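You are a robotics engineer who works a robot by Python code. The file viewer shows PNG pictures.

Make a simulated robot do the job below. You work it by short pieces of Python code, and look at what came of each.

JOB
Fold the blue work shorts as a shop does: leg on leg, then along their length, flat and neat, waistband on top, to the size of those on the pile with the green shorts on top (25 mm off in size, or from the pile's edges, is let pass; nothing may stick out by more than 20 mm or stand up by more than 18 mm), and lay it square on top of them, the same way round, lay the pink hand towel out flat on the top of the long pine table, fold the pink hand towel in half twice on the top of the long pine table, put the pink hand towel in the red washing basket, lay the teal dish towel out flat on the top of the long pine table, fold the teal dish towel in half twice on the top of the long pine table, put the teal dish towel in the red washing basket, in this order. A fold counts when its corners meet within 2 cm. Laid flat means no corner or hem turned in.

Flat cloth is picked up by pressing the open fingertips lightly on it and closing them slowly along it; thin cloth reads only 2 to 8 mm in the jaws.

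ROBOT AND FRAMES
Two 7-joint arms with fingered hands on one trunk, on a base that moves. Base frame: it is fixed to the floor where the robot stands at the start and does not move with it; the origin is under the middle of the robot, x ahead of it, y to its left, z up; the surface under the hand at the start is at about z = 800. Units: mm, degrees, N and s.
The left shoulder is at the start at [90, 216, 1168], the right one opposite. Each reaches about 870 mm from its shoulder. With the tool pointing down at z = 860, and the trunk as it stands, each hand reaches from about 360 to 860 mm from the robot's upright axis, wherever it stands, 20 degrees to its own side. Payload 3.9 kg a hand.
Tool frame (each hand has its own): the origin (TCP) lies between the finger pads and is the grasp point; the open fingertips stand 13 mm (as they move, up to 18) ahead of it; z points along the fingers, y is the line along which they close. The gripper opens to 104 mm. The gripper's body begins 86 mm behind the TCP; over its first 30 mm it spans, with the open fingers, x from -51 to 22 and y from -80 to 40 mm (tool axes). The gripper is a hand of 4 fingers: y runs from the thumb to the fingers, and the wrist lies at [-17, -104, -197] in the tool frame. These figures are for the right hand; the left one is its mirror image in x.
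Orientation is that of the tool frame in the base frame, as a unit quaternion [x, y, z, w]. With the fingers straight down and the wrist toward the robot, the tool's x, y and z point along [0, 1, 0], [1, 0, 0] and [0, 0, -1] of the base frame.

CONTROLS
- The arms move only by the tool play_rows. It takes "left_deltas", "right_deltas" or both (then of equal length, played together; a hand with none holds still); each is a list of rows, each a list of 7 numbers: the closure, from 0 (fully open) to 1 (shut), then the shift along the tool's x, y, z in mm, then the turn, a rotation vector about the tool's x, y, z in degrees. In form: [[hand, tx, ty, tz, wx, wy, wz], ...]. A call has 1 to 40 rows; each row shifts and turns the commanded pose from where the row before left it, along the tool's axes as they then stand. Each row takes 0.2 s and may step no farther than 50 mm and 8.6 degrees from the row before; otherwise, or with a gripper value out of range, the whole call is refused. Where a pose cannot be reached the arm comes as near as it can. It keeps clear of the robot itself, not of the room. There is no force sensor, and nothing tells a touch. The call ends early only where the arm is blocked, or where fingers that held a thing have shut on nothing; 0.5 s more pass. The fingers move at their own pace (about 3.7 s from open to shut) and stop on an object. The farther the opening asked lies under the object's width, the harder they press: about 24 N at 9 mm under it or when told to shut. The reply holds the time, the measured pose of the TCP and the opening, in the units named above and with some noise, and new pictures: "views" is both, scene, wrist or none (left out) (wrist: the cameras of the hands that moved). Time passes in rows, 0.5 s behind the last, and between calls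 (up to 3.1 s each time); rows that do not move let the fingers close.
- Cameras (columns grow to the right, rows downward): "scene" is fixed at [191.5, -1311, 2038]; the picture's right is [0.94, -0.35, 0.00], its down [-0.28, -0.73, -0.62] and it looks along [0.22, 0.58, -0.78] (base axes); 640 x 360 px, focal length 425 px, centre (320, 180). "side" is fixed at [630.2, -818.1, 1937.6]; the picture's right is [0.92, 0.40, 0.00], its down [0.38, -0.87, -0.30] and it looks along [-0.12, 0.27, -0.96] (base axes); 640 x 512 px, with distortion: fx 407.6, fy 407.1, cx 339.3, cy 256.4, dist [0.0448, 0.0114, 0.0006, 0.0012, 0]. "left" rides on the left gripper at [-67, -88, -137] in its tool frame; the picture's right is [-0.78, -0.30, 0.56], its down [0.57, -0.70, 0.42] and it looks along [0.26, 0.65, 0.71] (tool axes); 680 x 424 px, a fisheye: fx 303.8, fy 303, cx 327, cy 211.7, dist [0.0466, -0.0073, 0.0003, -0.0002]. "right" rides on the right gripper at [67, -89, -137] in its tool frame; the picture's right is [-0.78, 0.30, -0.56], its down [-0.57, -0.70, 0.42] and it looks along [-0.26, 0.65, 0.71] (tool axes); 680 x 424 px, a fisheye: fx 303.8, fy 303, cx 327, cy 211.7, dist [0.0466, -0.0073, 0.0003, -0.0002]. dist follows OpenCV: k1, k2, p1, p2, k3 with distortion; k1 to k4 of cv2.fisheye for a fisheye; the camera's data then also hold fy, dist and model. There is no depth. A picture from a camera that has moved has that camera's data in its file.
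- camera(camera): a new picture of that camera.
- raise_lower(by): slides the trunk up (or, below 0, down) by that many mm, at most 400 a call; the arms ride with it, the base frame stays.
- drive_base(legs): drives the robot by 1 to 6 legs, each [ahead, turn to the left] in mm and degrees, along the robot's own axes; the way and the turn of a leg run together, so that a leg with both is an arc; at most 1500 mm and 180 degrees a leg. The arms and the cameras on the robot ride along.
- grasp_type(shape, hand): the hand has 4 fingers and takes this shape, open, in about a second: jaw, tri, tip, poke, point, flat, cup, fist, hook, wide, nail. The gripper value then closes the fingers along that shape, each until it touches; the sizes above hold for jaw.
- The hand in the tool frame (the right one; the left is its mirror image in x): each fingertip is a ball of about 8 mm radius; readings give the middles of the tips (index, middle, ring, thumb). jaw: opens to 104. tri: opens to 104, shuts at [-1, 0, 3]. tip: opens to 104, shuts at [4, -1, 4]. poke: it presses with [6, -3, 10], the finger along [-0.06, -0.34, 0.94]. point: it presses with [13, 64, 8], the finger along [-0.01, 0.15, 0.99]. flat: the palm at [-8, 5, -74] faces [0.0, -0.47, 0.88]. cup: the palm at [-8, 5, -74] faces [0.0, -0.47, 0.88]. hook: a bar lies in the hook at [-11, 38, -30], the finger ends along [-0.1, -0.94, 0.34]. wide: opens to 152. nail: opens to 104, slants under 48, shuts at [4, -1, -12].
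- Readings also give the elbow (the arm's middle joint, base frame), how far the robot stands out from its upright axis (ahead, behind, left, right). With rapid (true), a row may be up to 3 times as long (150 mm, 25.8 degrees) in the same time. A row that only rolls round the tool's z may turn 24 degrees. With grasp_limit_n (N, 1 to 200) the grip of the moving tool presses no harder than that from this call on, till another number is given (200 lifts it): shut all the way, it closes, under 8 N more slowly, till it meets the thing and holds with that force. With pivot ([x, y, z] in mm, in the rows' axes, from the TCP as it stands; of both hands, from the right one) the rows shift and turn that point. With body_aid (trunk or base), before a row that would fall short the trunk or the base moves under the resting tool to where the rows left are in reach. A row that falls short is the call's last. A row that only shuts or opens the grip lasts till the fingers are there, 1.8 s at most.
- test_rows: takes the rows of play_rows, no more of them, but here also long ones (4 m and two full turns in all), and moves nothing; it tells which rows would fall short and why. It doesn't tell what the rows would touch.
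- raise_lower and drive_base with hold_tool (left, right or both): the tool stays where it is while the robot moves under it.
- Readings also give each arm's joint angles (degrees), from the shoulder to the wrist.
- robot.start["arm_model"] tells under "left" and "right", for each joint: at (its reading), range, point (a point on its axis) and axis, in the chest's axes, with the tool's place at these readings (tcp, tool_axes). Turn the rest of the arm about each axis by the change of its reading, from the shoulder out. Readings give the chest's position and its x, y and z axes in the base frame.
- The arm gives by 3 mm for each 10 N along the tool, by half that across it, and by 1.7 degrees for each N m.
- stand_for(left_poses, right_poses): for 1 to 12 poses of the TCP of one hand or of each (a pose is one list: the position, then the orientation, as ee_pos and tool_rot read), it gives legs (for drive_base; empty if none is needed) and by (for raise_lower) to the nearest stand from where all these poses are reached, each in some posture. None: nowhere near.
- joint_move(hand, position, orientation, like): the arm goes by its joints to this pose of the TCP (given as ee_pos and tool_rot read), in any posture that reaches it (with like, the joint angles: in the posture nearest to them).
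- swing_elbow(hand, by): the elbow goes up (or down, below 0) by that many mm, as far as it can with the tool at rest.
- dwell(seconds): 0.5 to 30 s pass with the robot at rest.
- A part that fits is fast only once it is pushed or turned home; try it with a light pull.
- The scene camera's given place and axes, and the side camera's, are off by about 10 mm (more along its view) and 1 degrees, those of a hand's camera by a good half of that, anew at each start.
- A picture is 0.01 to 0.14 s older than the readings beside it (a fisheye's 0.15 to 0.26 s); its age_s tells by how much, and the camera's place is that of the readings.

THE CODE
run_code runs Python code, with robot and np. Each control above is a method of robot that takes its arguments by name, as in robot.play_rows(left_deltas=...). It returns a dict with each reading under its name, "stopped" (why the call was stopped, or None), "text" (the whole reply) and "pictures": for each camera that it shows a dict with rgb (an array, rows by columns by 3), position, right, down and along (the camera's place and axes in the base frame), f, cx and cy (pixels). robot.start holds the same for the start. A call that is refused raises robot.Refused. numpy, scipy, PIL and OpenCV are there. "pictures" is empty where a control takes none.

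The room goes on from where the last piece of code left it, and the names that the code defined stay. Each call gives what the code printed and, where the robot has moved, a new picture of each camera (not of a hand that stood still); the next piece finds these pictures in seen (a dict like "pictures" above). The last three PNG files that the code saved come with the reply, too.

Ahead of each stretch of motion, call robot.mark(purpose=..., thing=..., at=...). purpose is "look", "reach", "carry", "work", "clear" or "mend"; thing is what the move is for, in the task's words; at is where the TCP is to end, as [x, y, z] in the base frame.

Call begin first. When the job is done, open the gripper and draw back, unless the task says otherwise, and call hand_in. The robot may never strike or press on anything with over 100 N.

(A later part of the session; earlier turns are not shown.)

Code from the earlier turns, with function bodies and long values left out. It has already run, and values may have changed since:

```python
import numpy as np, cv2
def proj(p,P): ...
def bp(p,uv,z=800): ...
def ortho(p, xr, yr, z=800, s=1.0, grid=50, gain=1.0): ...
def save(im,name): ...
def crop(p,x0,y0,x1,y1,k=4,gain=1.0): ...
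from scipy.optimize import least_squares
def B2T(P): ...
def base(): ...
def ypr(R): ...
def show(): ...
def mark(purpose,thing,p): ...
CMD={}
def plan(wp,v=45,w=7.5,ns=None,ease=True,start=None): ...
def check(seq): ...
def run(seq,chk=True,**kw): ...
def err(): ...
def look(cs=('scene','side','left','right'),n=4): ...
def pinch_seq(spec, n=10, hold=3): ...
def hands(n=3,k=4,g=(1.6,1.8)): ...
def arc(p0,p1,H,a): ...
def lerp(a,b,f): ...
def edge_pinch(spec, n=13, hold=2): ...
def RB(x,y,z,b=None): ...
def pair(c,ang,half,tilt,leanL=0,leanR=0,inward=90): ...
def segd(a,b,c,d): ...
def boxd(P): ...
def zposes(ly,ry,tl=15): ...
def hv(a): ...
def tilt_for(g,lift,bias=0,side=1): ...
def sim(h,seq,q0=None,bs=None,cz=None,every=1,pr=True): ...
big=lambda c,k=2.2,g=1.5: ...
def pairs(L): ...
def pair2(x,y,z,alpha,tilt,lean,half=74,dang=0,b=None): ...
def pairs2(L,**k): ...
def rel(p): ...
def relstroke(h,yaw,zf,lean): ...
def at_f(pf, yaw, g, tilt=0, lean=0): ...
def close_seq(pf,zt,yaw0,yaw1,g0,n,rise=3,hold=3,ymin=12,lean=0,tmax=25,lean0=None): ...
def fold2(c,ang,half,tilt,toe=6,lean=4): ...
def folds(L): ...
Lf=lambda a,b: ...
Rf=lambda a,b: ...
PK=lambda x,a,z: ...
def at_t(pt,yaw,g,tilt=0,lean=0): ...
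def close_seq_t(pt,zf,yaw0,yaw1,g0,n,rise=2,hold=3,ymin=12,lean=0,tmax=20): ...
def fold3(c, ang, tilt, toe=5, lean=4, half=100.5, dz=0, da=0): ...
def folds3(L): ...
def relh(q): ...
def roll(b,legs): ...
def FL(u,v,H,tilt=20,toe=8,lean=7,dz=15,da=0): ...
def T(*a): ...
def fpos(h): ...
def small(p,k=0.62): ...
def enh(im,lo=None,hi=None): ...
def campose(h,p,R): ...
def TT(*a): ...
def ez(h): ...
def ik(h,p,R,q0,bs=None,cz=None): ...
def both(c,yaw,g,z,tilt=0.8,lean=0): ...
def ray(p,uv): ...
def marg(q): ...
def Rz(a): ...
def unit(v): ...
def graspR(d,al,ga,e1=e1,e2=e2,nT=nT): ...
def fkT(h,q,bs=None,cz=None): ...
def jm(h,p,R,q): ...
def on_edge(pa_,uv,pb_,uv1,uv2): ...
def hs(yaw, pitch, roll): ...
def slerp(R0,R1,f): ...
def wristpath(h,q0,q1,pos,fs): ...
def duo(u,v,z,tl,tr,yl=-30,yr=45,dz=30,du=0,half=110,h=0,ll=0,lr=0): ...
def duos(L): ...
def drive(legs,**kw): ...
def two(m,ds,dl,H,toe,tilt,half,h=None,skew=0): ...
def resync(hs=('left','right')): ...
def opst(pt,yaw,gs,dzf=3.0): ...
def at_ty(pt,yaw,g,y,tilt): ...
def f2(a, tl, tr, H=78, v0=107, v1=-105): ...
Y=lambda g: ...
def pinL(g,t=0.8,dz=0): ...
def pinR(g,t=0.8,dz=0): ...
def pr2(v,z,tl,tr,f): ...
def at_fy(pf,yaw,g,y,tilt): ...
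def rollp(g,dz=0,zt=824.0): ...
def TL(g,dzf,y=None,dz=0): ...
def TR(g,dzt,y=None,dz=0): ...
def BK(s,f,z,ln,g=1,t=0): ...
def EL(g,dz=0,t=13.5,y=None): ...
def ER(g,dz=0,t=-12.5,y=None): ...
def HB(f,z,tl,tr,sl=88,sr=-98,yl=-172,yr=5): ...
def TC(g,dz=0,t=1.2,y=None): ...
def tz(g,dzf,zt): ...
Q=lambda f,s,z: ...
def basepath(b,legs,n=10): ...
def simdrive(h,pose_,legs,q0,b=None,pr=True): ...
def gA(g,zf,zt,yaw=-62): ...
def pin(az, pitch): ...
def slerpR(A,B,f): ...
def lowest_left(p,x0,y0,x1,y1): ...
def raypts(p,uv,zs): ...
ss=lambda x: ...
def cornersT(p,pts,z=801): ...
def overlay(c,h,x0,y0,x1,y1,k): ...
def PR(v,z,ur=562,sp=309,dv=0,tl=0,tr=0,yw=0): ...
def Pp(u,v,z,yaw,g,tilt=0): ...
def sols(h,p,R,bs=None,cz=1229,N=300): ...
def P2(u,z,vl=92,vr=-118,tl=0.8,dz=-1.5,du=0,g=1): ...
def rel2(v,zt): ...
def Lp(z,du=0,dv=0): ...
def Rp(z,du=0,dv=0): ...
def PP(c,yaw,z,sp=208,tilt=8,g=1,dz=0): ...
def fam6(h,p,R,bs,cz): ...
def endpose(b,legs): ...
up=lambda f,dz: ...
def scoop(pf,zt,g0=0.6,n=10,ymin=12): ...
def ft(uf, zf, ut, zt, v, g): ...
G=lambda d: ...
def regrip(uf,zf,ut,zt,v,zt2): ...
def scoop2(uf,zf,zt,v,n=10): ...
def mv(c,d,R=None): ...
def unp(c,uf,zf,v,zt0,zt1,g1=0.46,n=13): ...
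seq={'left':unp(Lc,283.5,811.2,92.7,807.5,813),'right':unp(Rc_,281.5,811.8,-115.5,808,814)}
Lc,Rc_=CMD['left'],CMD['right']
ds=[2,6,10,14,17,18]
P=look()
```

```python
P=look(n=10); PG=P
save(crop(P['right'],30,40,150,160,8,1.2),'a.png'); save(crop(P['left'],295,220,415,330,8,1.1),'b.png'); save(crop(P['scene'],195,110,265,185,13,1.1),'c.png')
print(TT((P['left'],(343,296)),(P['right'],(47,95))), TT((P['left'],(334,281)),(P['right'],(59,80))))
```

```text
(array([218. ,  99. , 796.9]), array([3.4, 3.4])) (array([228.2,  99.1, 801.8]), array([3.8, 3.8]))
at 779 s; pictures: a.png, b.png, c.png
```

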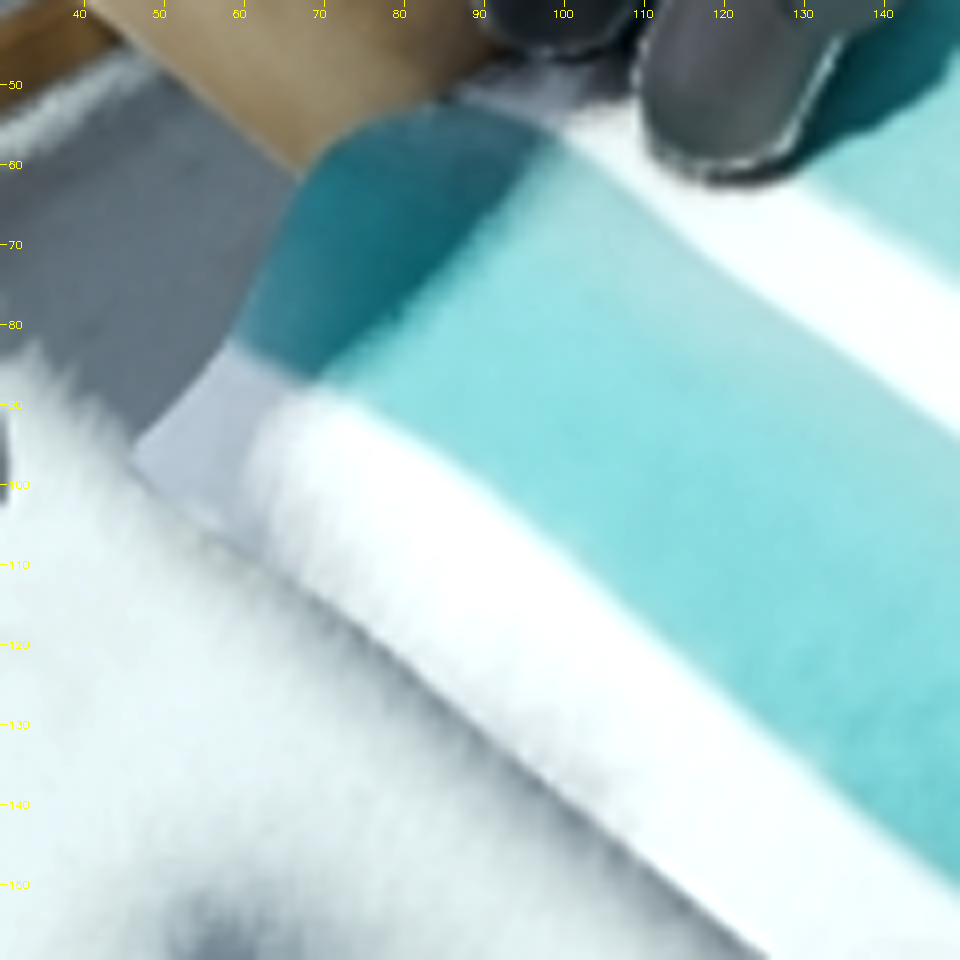

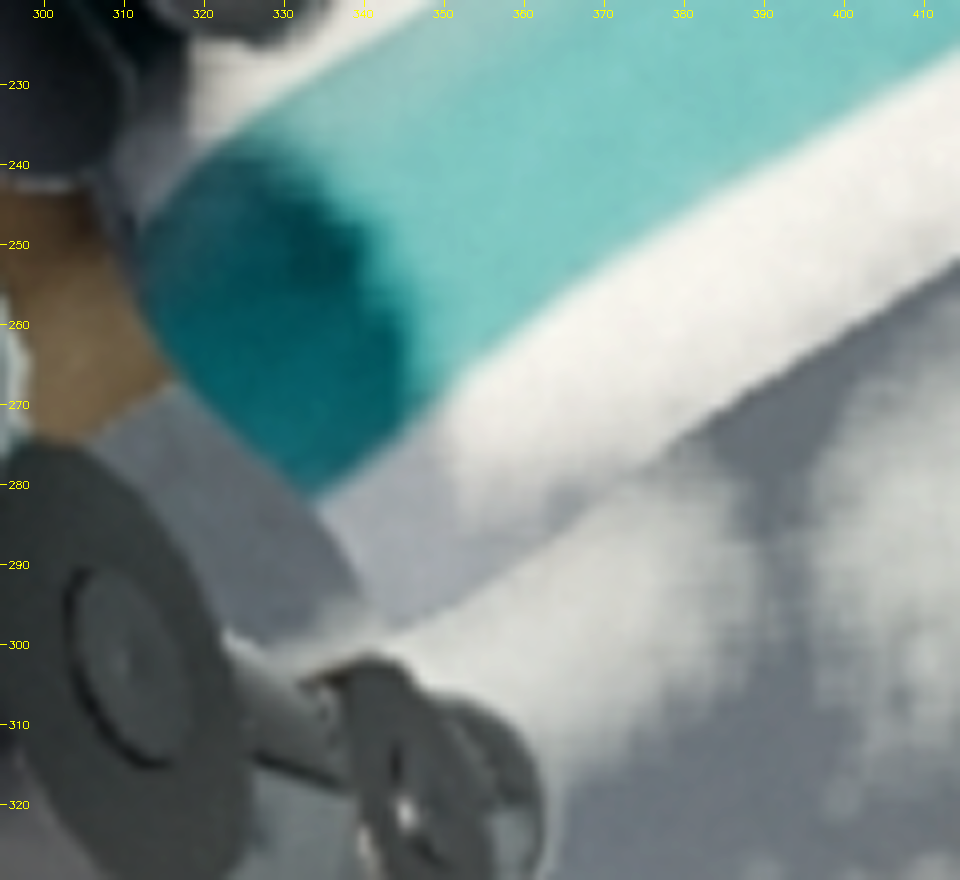

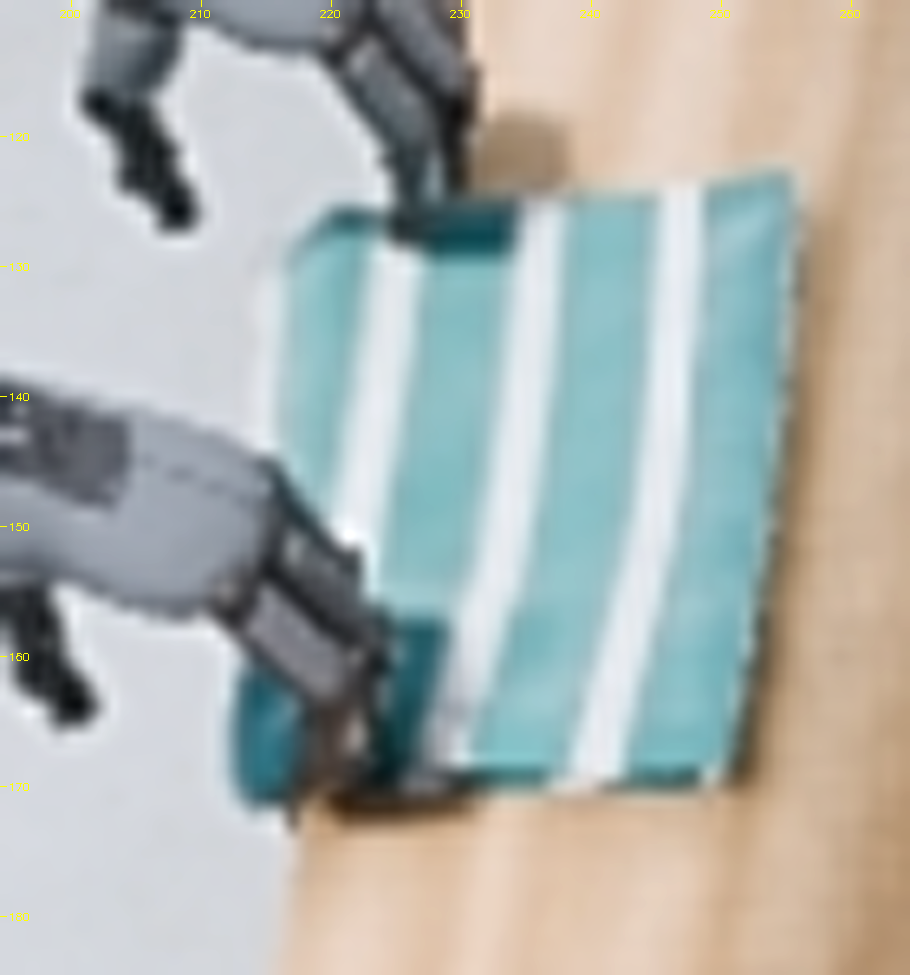

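```python
Lc=CMD['left']
wp=[(Lc[0]+[-2,0,9],Lc[1],0.46),Pp(205,112,822,0,0.46,18),Pp(188,130,795,0,0.46,42),Pp(185,135,778,0,0.46,54)]
seq=plan({'left':wp},ns=[2,3,4,3],ease=False)
print(check(seq)); o=sim('left',seq['left'],every=2)
for p,R,g in seq['left'][::2]: print((p+R@[-10,36,4]).round(),(p+R@[0,-36,3]).round(),(p+R@[-67,-88,-137]).round())
```

```text
None
0 [228.  93. 822.] e 0.0 [29, 81, -80, 130, 2, -53, 95] el [ -43.  367. 1182.] wr [ 127.  110. 1020.] box 234.0
2 [222.  97. 824.] e 0.0 [24, 82, -79, 130, -11, -52, 102] el [ -59.  371. 1180.] wr [  99.  113. 1010.] box 215.0
4 [205. 112. 822.] e 0.0 [13, 84, -78, 127, -39, -53, 119] el [ -89.  375. 1176.] wr [ 45. 129. 977.] box 196.0
6 [195. 122. 811.] e 0.0 [7, 80, -78, 119, -60, -59, 133] el [-104.  372. 1155.] wr [  6. 139. 929.] box 209.0
8 [188. 130. 795.] e 0.0 [4, 73, -78, 107, -76, -68, 143] el [-111.  362. 1122.] wr [-21. 147. 871.] box 246.0
10 [185. 134. 783.] e 0.0 [3, 68, -79, 98, -84, -74, 148] el [-113.  350. 1096.] wr [-32. 151. 830.] box 279.0
11 [185. 135. 778.] e 0.0 [3, 65, -79, 93, -87, -78, 151] el [-113.  342. 1083.] wr [-35. 152. 809.] box 296.0
[264.  83. 817.] [192.  93. 819.] [142.  26. 960.]
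[258.  87. 824.] [186.  97. 818.] [121.  30. 952.]
[240. 102. 829.] [172. 112. 808.] [ 79.  45. 925.]
[228. 112. 825.] [165. 122. 790.] [ 50.  55. 885.]
[217. 120. 816.] [163. 130. 769.] [ 31.  63. 838.]
[212. 124. 808.] [165. 134. 754.] [ 24.  67. 804.]
at 779 s; pictures: scene, side
```

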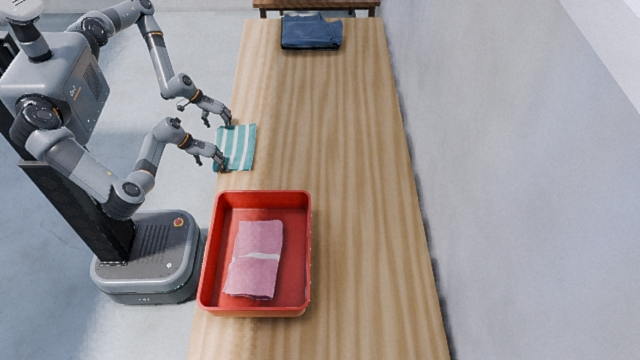

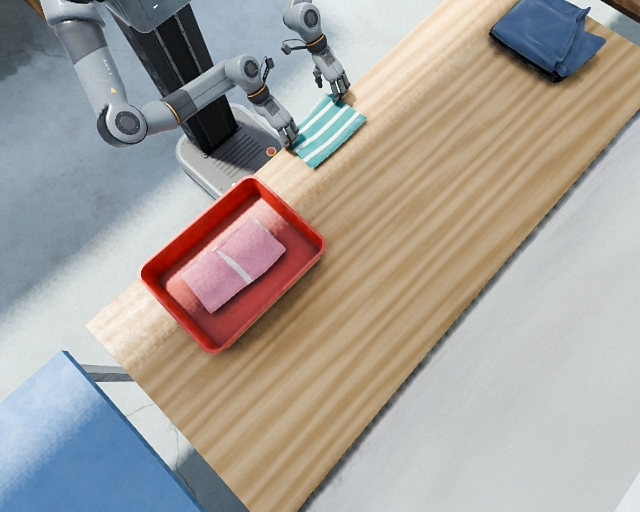

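```python
wp=[(Lc[0]+[-2,0,9],Lc[1],0.46),Pp(205,114,822,0,0.46,18),Pp(186,135,785,0,0.46,43),Pp(180,140,752,0,0.46,57)]
seq=plan({'left':wp},ns=[2,3,4,3],ease=False)
mark('look','teal dish towel',(180,140,752))
r=run(seq); show()
P=look(('left','right'),8); PH=P
save(crop(P['left'],0,0,680,424,1.5,1.2),'a.png')
c=proj(P['left'],np.array([238,85,788.])); print(c)
save(crop(P['left'],int(c[0])-60,int(c[1])-65,int(c[0])+80,int(c[1])+55,7.5,1.5),'b.png')
```

```text
t 782.3 stopped None base [-204.1 -129.8   -0.2] chest z 1231.5
left [180.7 140.2 753.5] ypr [-0.3 57.1 -0.2] gap 54.2 q [4.0, 59.0, -81.0, 84.0, -90.0, -82.0, 155.0] elb [-111.  331. 1060.]
   tips [[-10.8, 36.5, 4.5], [10.9, 35.9, 4.5], [32.9, 36.1, -0.4], [0.0, -35.6, 2.8]]
right [ 229.4 -115.8  819.1] ypr [-0. -1. -0.] gap 56.5 q [48.0, 38.0, -90.0, 117.0, 10.0, -83.0, 102.0] elb [  89. -473. 1079.]
   tips [[9.6, 35.6, 4.2], [-11.3, 36.0, 3.4], [-32.8, 36.1, -0.3], [0.4, -36.5, 2.1]]
[382.1 169.6]
at 782 s; pictures: scene, left, side, a.png, b.png
```

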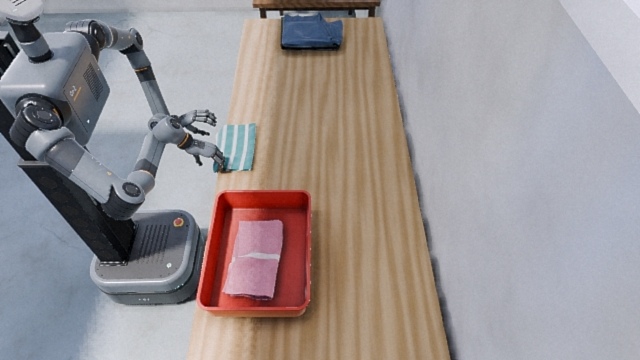

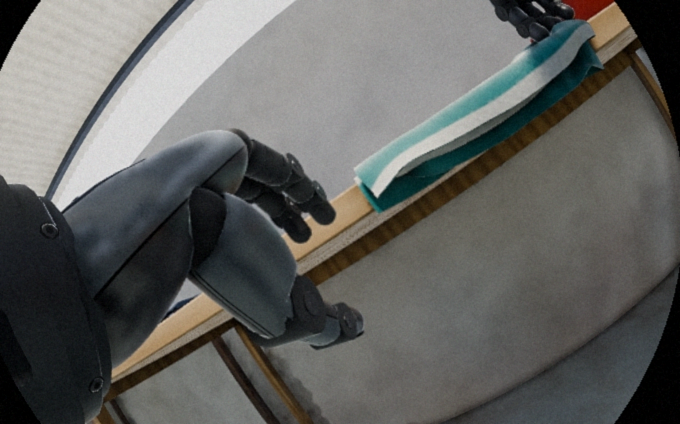

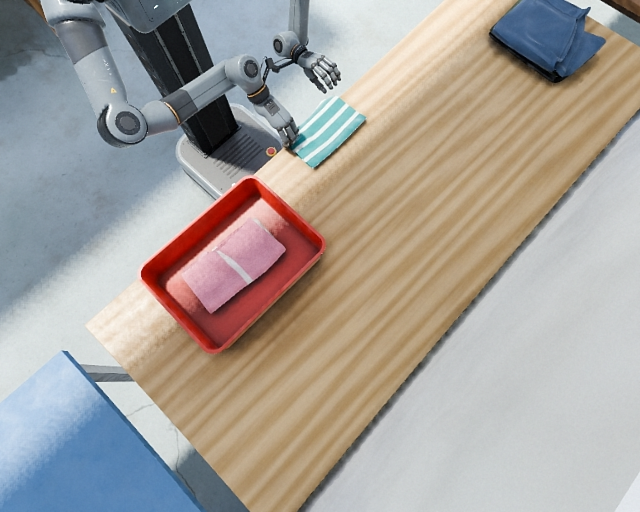

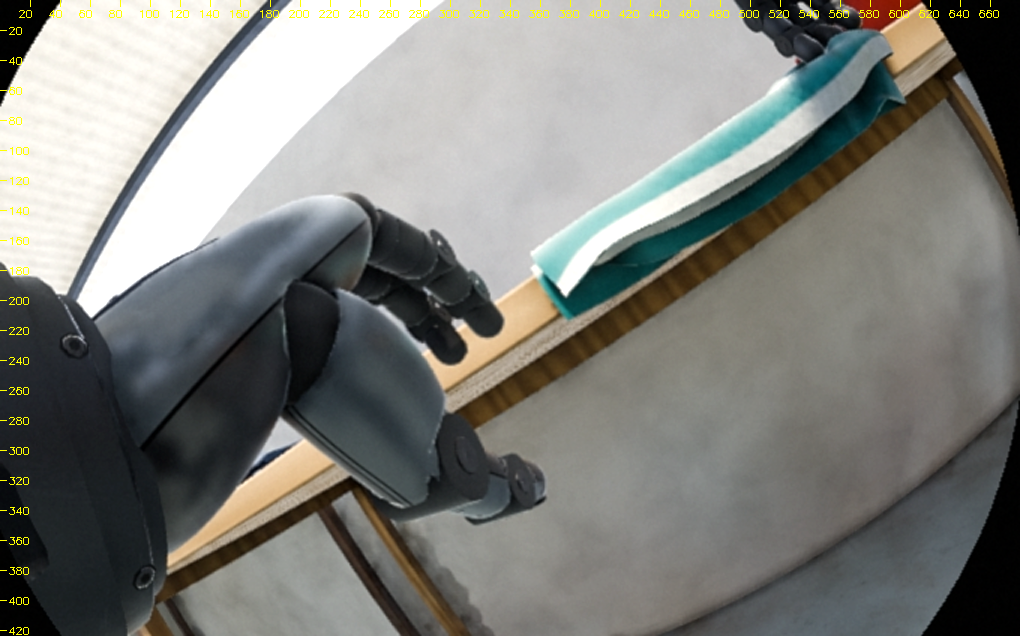

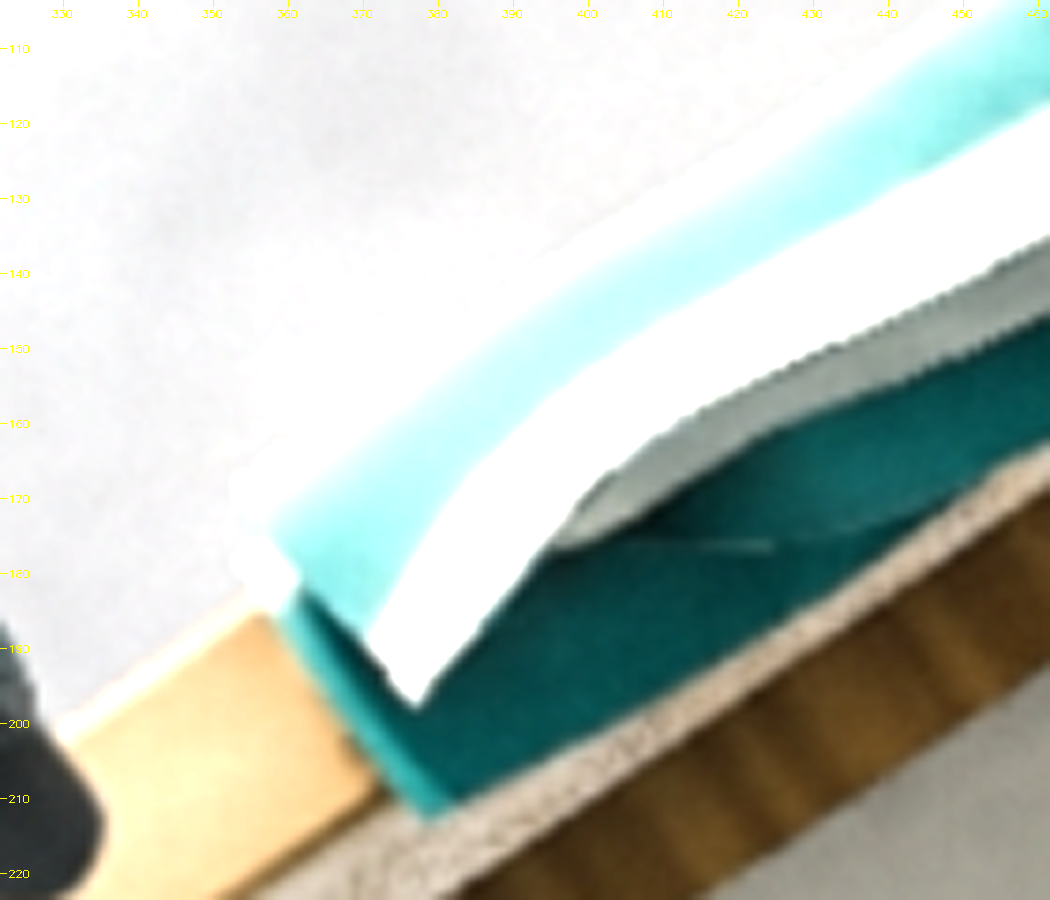

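```python
import cv2
from PIL import Image, ImageDraw
def vortho(p,u,vr,zr,s=6,gain=1.0,gam=1.0,grid=10):
    vs=np.arange(vr[1],vr[0],-1/s); zs=np.arange(zr[1],zr[0],-1/s); V,Z=np.meshgrid(vs,zs)
    pts=np.stack([np.full(V.size,u),V.ravel(),Z.ravel()],1); px=np.asarray(proj(p,pts),np.float32).reshape(V.shape+(2,))
    im=cv2.remap(np.asarray(p['rgb'],np.float32),px[...,0],px[...,1],cv2.INTER_CUBIC)
    im=Image.fromarray((np.clip(im*gain/255,0,1)**gam*255).astype(np.uint8)); d=ImageDraw.Draw(im)
    for v in range(int(vr[0]//grid*grid),int(vr[1])+1,grid): x=(vr[1]-v)*s; d.line([x,0,x,8],fill=(255,0,0)); d.text((x+1,8),str(v),fill=(255,0,0))
    for z in range(int(zr[0]//grid*grid),int(zr[1])+1,grid): y=(zr[1]-z)*s; d.line([0,y,8,y],fill=(255,0,0)); d.text((9,y-4),str(z),fill=(255,0,0))
    return im
save(vortho(P['left'],240,(0,130),(745,830),8,1.1,0.6),'a.png'); save(vortho(P['left'],240,(-160,20),(745,835),6,1.1,0.6),'b.png'); print(P['left']['position'], B2T(P['left']['position']) if 'B2T' in dir() else '')
```

```text
Traceback (most recent call last):
  File "code413", line 11, in <module>
    save(vortho(P['left'],240,(0,130),(745,830),8,1.1,0.6),'a.png'); save(vortho(P['left'],240,(-160,20),(745,835),6,1.1,0.6),'b.png'); print(P['left']['position'], B2T(P['left']['position']) if 'B2T' in dir() else '')
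    ~~~~^^^^^^^^^^^^^^^^^^^^^^^^^^^^^^^^^^^^^^^^^^^^^^^^^^^^^^^^^^^
TypeError: a bytes-like object is required, not 'Image'
at 782 s; pictures: none, as the robot has not moved
```

```python
save(np.asarray(vortho(P['left'],240,(0,130),(745,830),8,1.1,0.6)),'a.png'); save(np.asarray(vortho(P['left'],240,(-160,20),(745,835),6,1.1,0.6)),'b.png'); print(P['left']['position'])
```

```text
[ 13.8  77.7 749. ]
at 782 s; pictures: a.png, b.png
```

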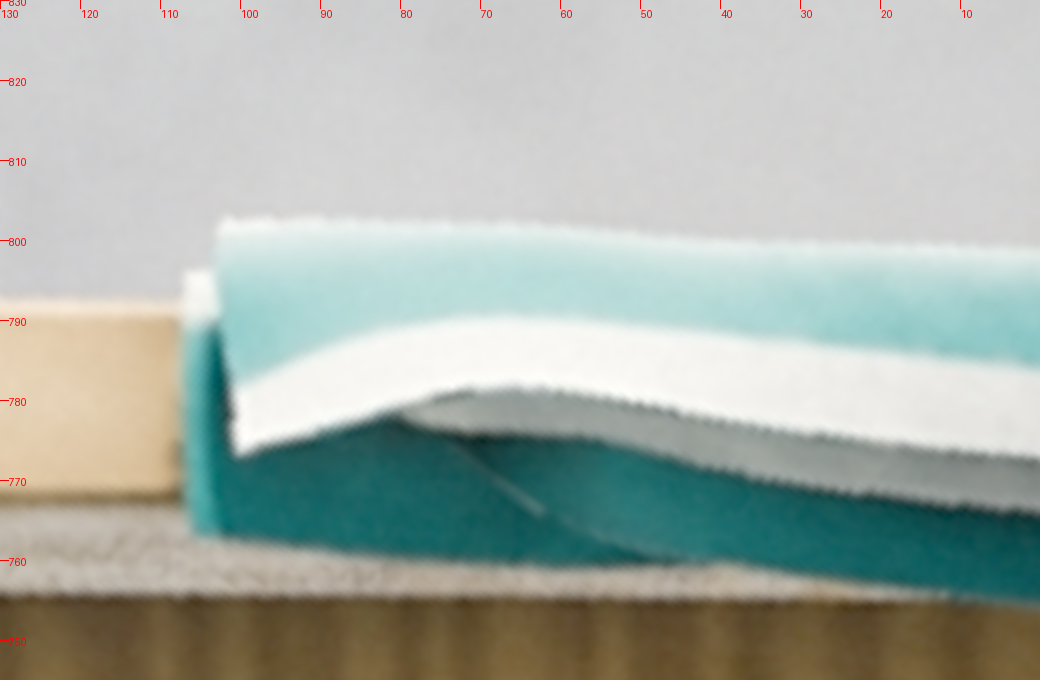

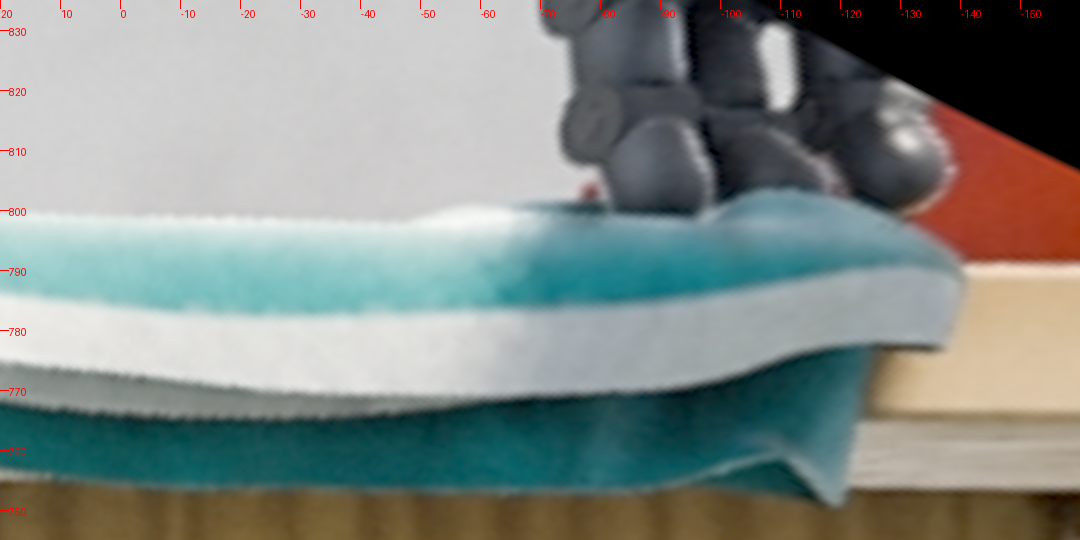

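```python
def TH(u,v,z,g=0.3,tilt=55,yaw=0): return at_t((u,v,z),yaw,g,tilt)
mark('mend','teal dish towel',(228,84,800))
seq=plan({'left':[TH(170,118,740,0.38,56),TH(190,88,758,0.3),TH(205,84,765,0.3)]},ns=[3,3,2],ease=False)
for p,R,g in seq['left']: print((p+R@[-10,60-51*g,4]).round(),(p+R@[0,-(60-51*g),3]).round())
r=run(seq); err()
P=look(('left','right'),8)
c=proj(P['left'],np.array([225,84,772.])); print(c)
save(crop(P['left'],int(c[0])-70,int(c[1])-80,int(c[0])+90,int(c[1])+60,6.5,1.2),'a.png'); save(crop(P['right'],0,20,160,180,6,1.2),'b.png')
```

```text
[206. 124. 790.] [164. 134. 727.]
[211. 116. 798.] [166. 126. 734.]
[216. 108. 807.] [170. 118. 740.]
[223.  97. 816.] [175. 107. 747.]
[233.  85. 824.] [183.  95. 753.]
[242.  78. 831.] [190.  88. 758.]
[249.  75. 835.] [197.  85. 762.]
[257.  74. 838.] [205.  84. 765.]
left cmd [228.   84.  803.5] g 0.30 err [ 1.2 -0.3  1.9] rot [-0.2 -0.1  0. ] gap 73.4 
    tipsT [[257.4, 72.2, 839.1], [257.4, 94.9, 839.1], [254.7, 116.9, 840.8], [205.6, 83.6, 767.0]] 
    tool [[-11.5, 43.8, 4.0], [11.2, 43.8, 3.9], [33.2, 43.6, 0.7], [-0.1, -45.0, 2.5]]
right cmd [ 228.  -115.5  816.3] g 0.46 err [ 1.4 -0.3  2.8] rot [-0.1 -0.   0. ] gap 56.5 
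    tipsT [[264.9, -106.2, 814.3], [265.3, -127.1, 815.1], [265.5, -148.6, 818.8], [192.9, -115.3, 817.6]] 
    tool [[9.6, 35.6, 4.2], [-11.3, 36.0, 3.4], [-32.8, 36.1, -0.3], [0.4, -36.5, 2.1]]
[354.4 311.5]
at 784 s; pictures: scene, left, side, a.png, b.png
```

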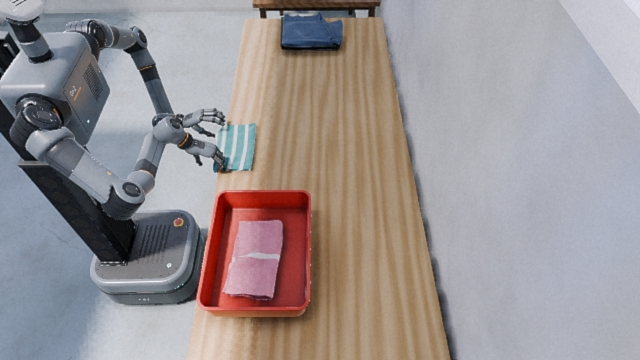

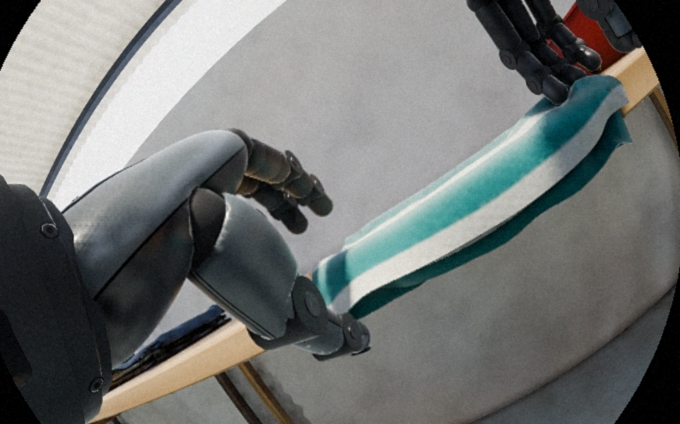

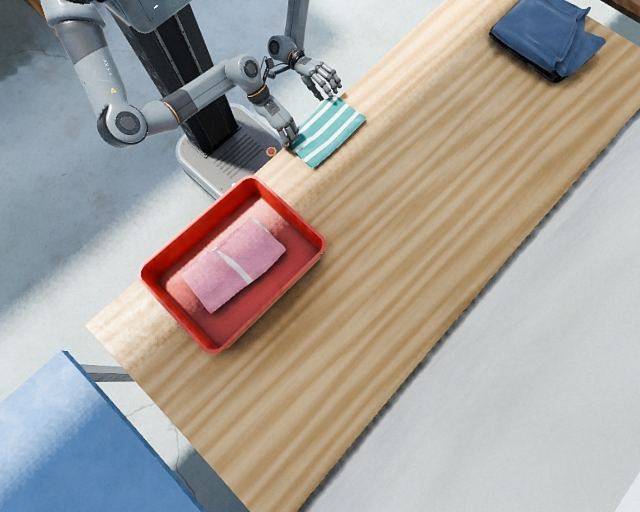

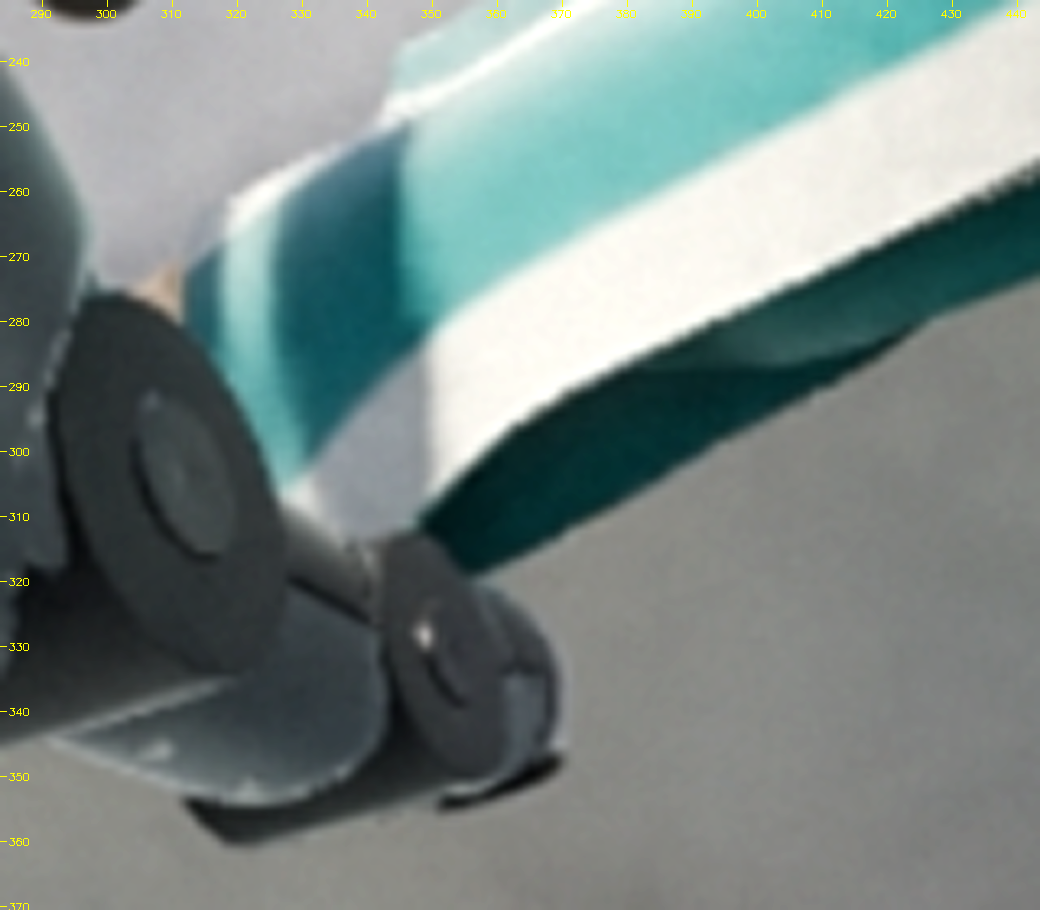

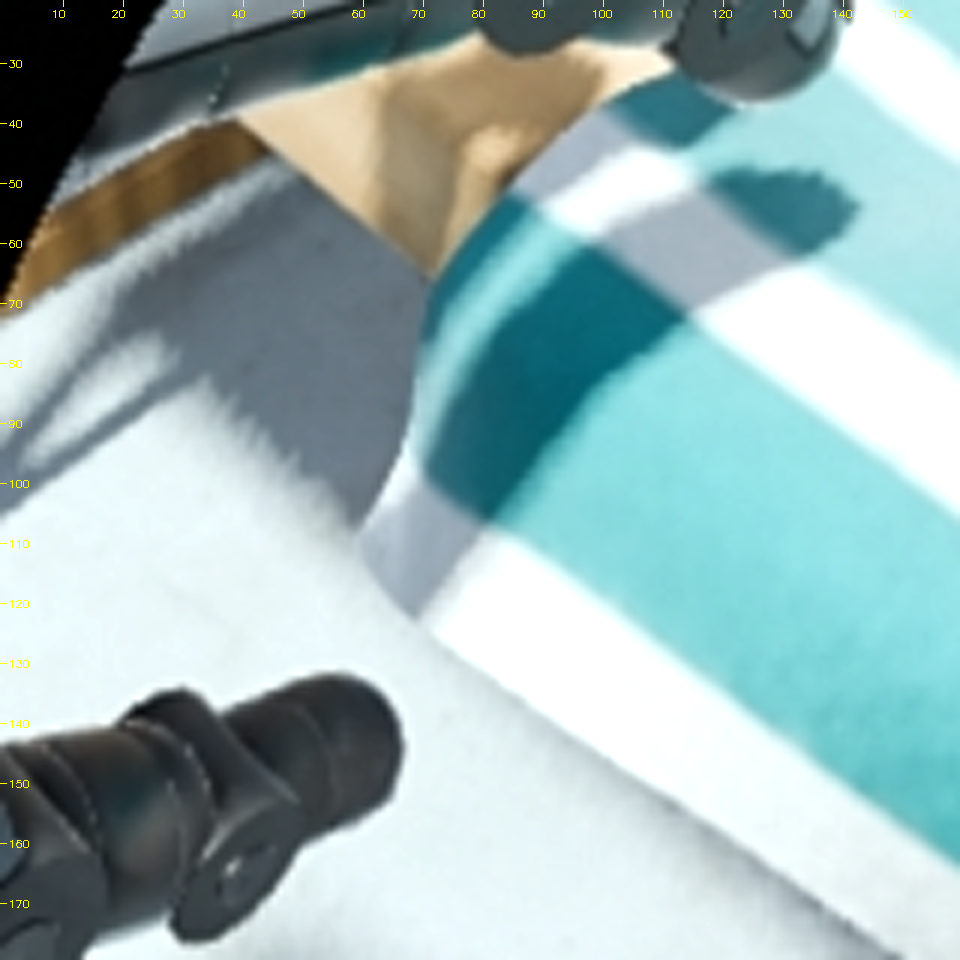

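```python
def atu(p,px,u):
    a=np.array(bp(p,px,700.)); b=np.array(bp(p,px,900.)); return a+(b-a)*(u-a[0])/(b[0]-a[0])
def raypt(p,px,u):
    # point of the pixel's ray in the plane u (table frame)
    f=lambda x:np.asarray(proj(p,np.array([u,x[0],x[1]])))-np.array(px)
    return least_squares(f,[80,780]).x
def edge_uz(pa,A,pb,B,v):
    out=[]
    for u in range(205,262,2):
        a=np.array([raypt(pa,q,u) for q in A]); b=np.array([raypt(pb,q,u) for q in B])
        za=np.polyval(np.polyfit(a[:,0],a[:,1],1),v); zb=np.polyval(np.polyfit(b[:,0],b[:,1],1),v); out.append((abs(za-zb),u,round(za,1)))
    return min(out)
print('T',edge_uz(PH['left'],[(378,197),(385,188),(394,177)],P['left'],[(348,311),(354,304.5),(360,299)],88))
print('4',edge_uz(PH['left'],[(381,211.5),(400,199.5),(420,188)],P['left'],[(356,319),(380,306),(400,295.5)],85))
print('table low edge',edge_uz(PH['left'],[(350,224),(370,210)],P['left'],[(200,372),(240,354)],120))
print('thumb proj',proj(P['left'],np.array([205.6,83.6,767.0])),proj(P['right'],np.array([205.6,83.6,767.0])))
print(TT((PH['left'],(377,198)),(P['right'],(59,108))))
```

```text
T (np.float64(0.17675369178505207), 223, np.float64(774.3))
4 (np.float64(0.1646575643783308), 247, np.float64(762.4))
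table low edge (np.float64(4.466083158146603), 261, np.float64(770.4))
thumb proj [352.7 332. ] [ 50.1 152.7]
(array([231.8, 101.3, 773.5]), array([2.1, 2.1]))
at 784 s; pictures: none, as the robot has not moved
```

```python
seq=plan({'left':[TH(220,87,761),TH(234,88,763),TH(238,88,774),TH(238,88,795),TH(238,88,818)]},ns=[2,2,2,3,3],ease=False)
mark('mend','teal dish towel',(261,88,856))
r=run(seq); err()
P=look(('left','right'),8)
c=proj(P['left'],np.array([240,84,815.])); print(c)
save(crop(P['left'],int(c[0])-70,int(c[1])-80,int(c[0])+110,int(c[1])+80,5.5,1.2),'a.png'); save(crop(P['right'],40,0,220,160,5.5,1.2),'b.png')
```

```text
left cmd [261.   88.  856.5] g 0.30 err [ 0.7 -0.1  1.9] rot [ 0.2 -0.  -0.1] gap 73.4 
    tipsT [[290.3, 76.5, 891.9], [290.2, 99.2, 891.9], [287.5, 121.2, 893.6], [237.8, 87.8, 820.2]] 
    tool [[-11.5, 43.8, 4.0], [11.2, 43.8, 3.9], [33.2, 43.6, 0.7], [-0.1, -45.0, 2.5]]
right cmd [ 228.  -115.5  816.3] g 0.46 err [ 1.4 -0.4  2.8] rot [-0.1 -0.   0. ] gap 56.5 
    tipsT [[265.0, -106.3, 814.3], [265.4, -127.2, 815.1], [265.5, -148.7, 818.8], [192.9, -115.4, 817.6]] 
    tool [[9.6, 35.6, 4.2], [-11.3, 36.0, 3.4], [-32.8, 36.1, -0.3], [0.4, -36.5, 2.1]]
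[365.4 334.5]
at 788 s; pictures: scene, left, side, a.png, b.png
```

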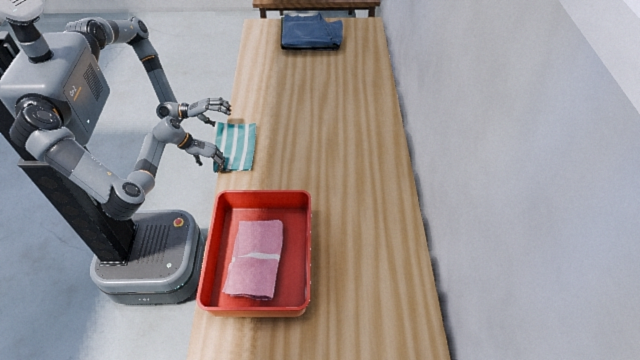

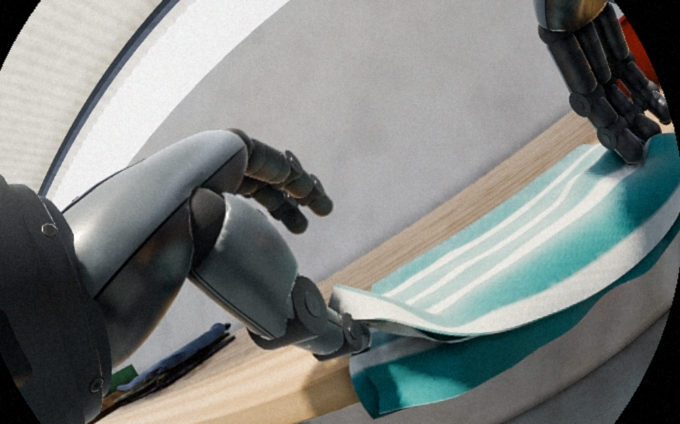

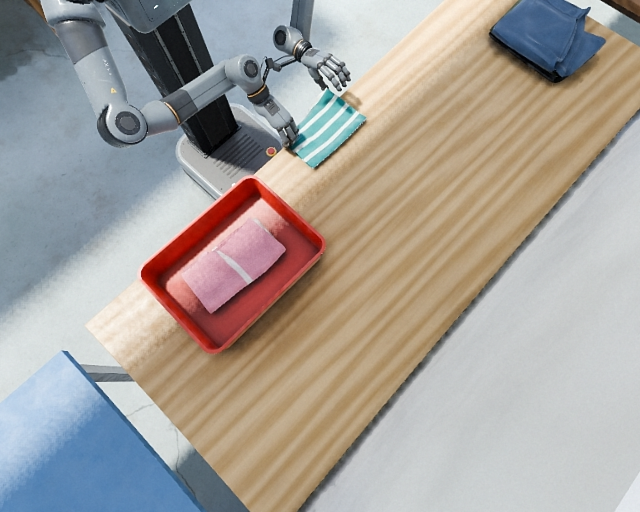

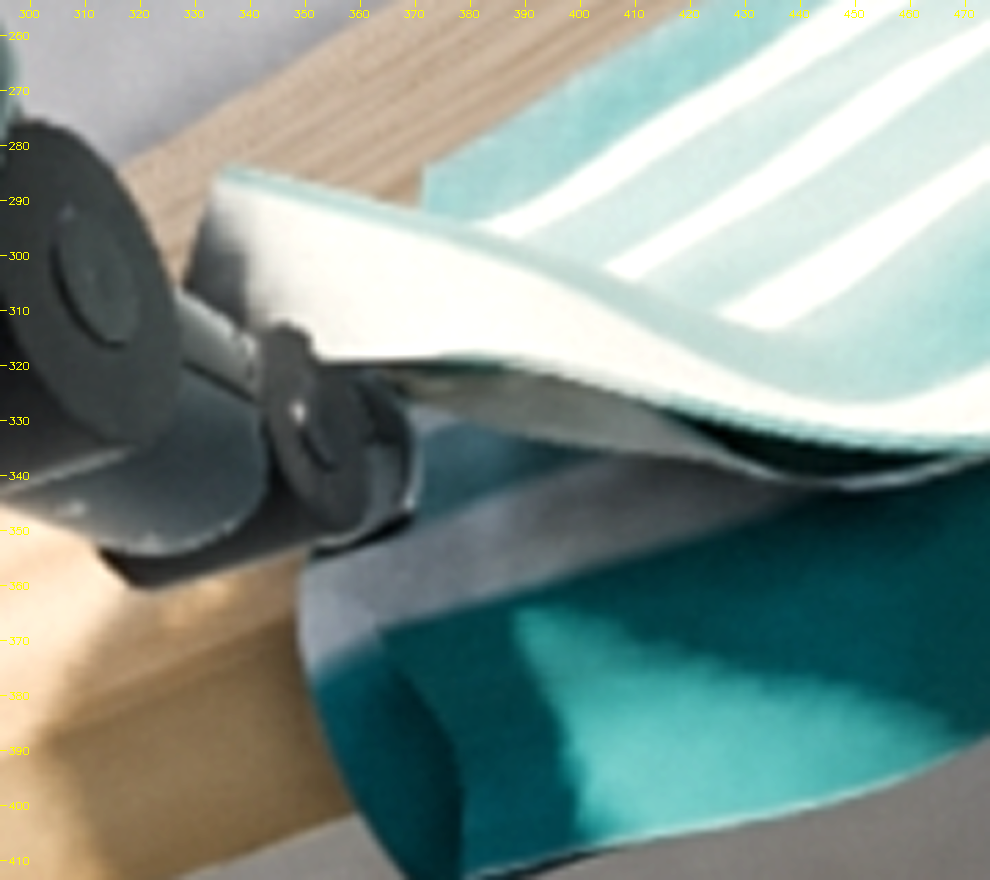

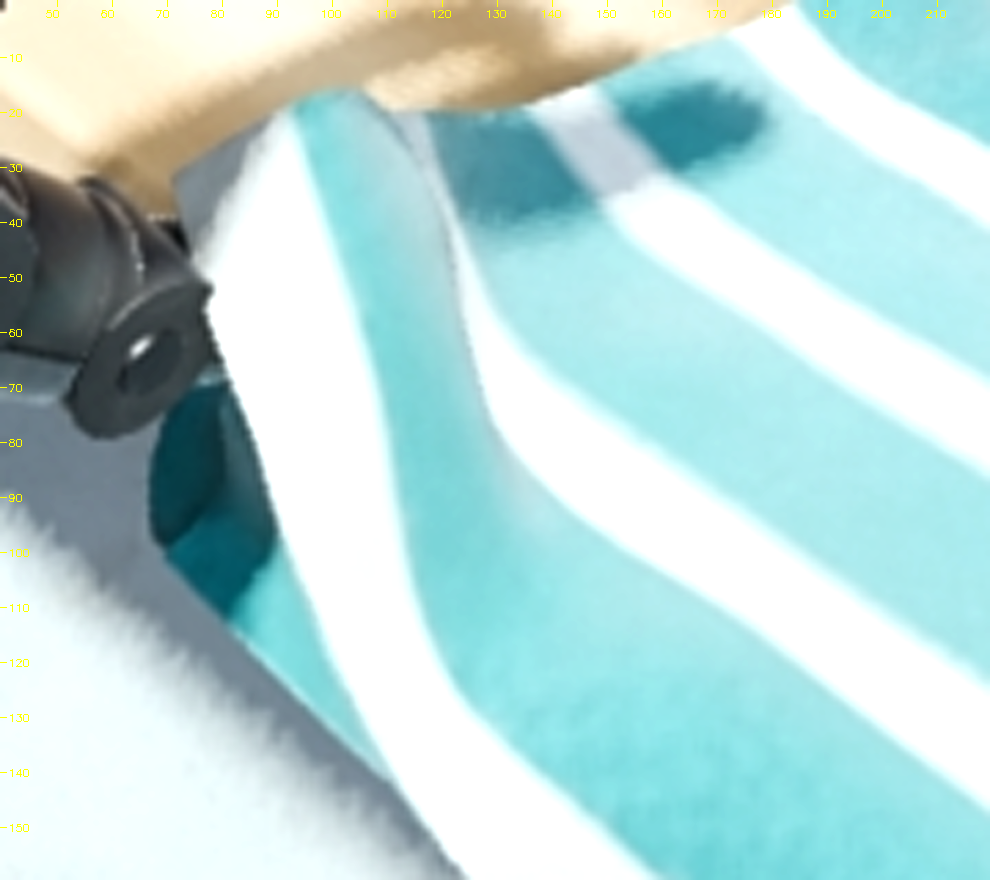

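```python
seq=plan({'left':[TH(234,88,826),TH(220,88,828),TH(204,88,816),TH(196,90,790),TH(198,91,765)]},ns=[2,2,2,2,2],ease=False)
mark('mend','teal dish towel',(221,91,803))
r=run(seq); err()
P=look(('left','right'),8)
save(np.asarray(vortho(P['left'],235,(0,130),(745,830),8,1.0,0.7)),'a.png'); save(np.asarray(vortho(P['left'],235,(-160,20),(745,835),6,1.0,0.7)),'b.png'); save(crop(P['right'],20,30,200,190,5.5,1.1),'c.png')
```

```text
left cmd [221.   91.  803.5] g 0.30 err [0.9 0.2 2.2] rot [ 0.1 -0.1 -0. ] gap 73.4 
    tipsT [[250.3, 79.7, 839.2], [250.3, 102.4, 839.3], [247.6, 124.4, 840.9], [198.0, 91.1, 767.5]] 
    tool [[-11.5, 43.8, 4.0], [11.2, 43.8, 3.9], [33.2, 43.6, 0.7], [-0.1, -45.0, 2.5]]
right cmd [ 228.  -115.5  816.3] g 0.46 err [ 1.4 -0.4  2.8] rot [-0.1 -0.   0. ] gap 56.5 
    tipsT [[265.0, -106.3, 814.3], [265.4, -127.2, 815.1], [265.5, -148.7, 818.8], [192.9, -115.4, 817.6]] 
    tool [[9.6, 35.6, 4.2], [-11.3, 36.0, 3.4], [-32.8, 36.1, -0.3], [0.4, -36.5, 2.1]]
at 790 s; pictures: scene, left, side, a.png, b.png, c.png
```

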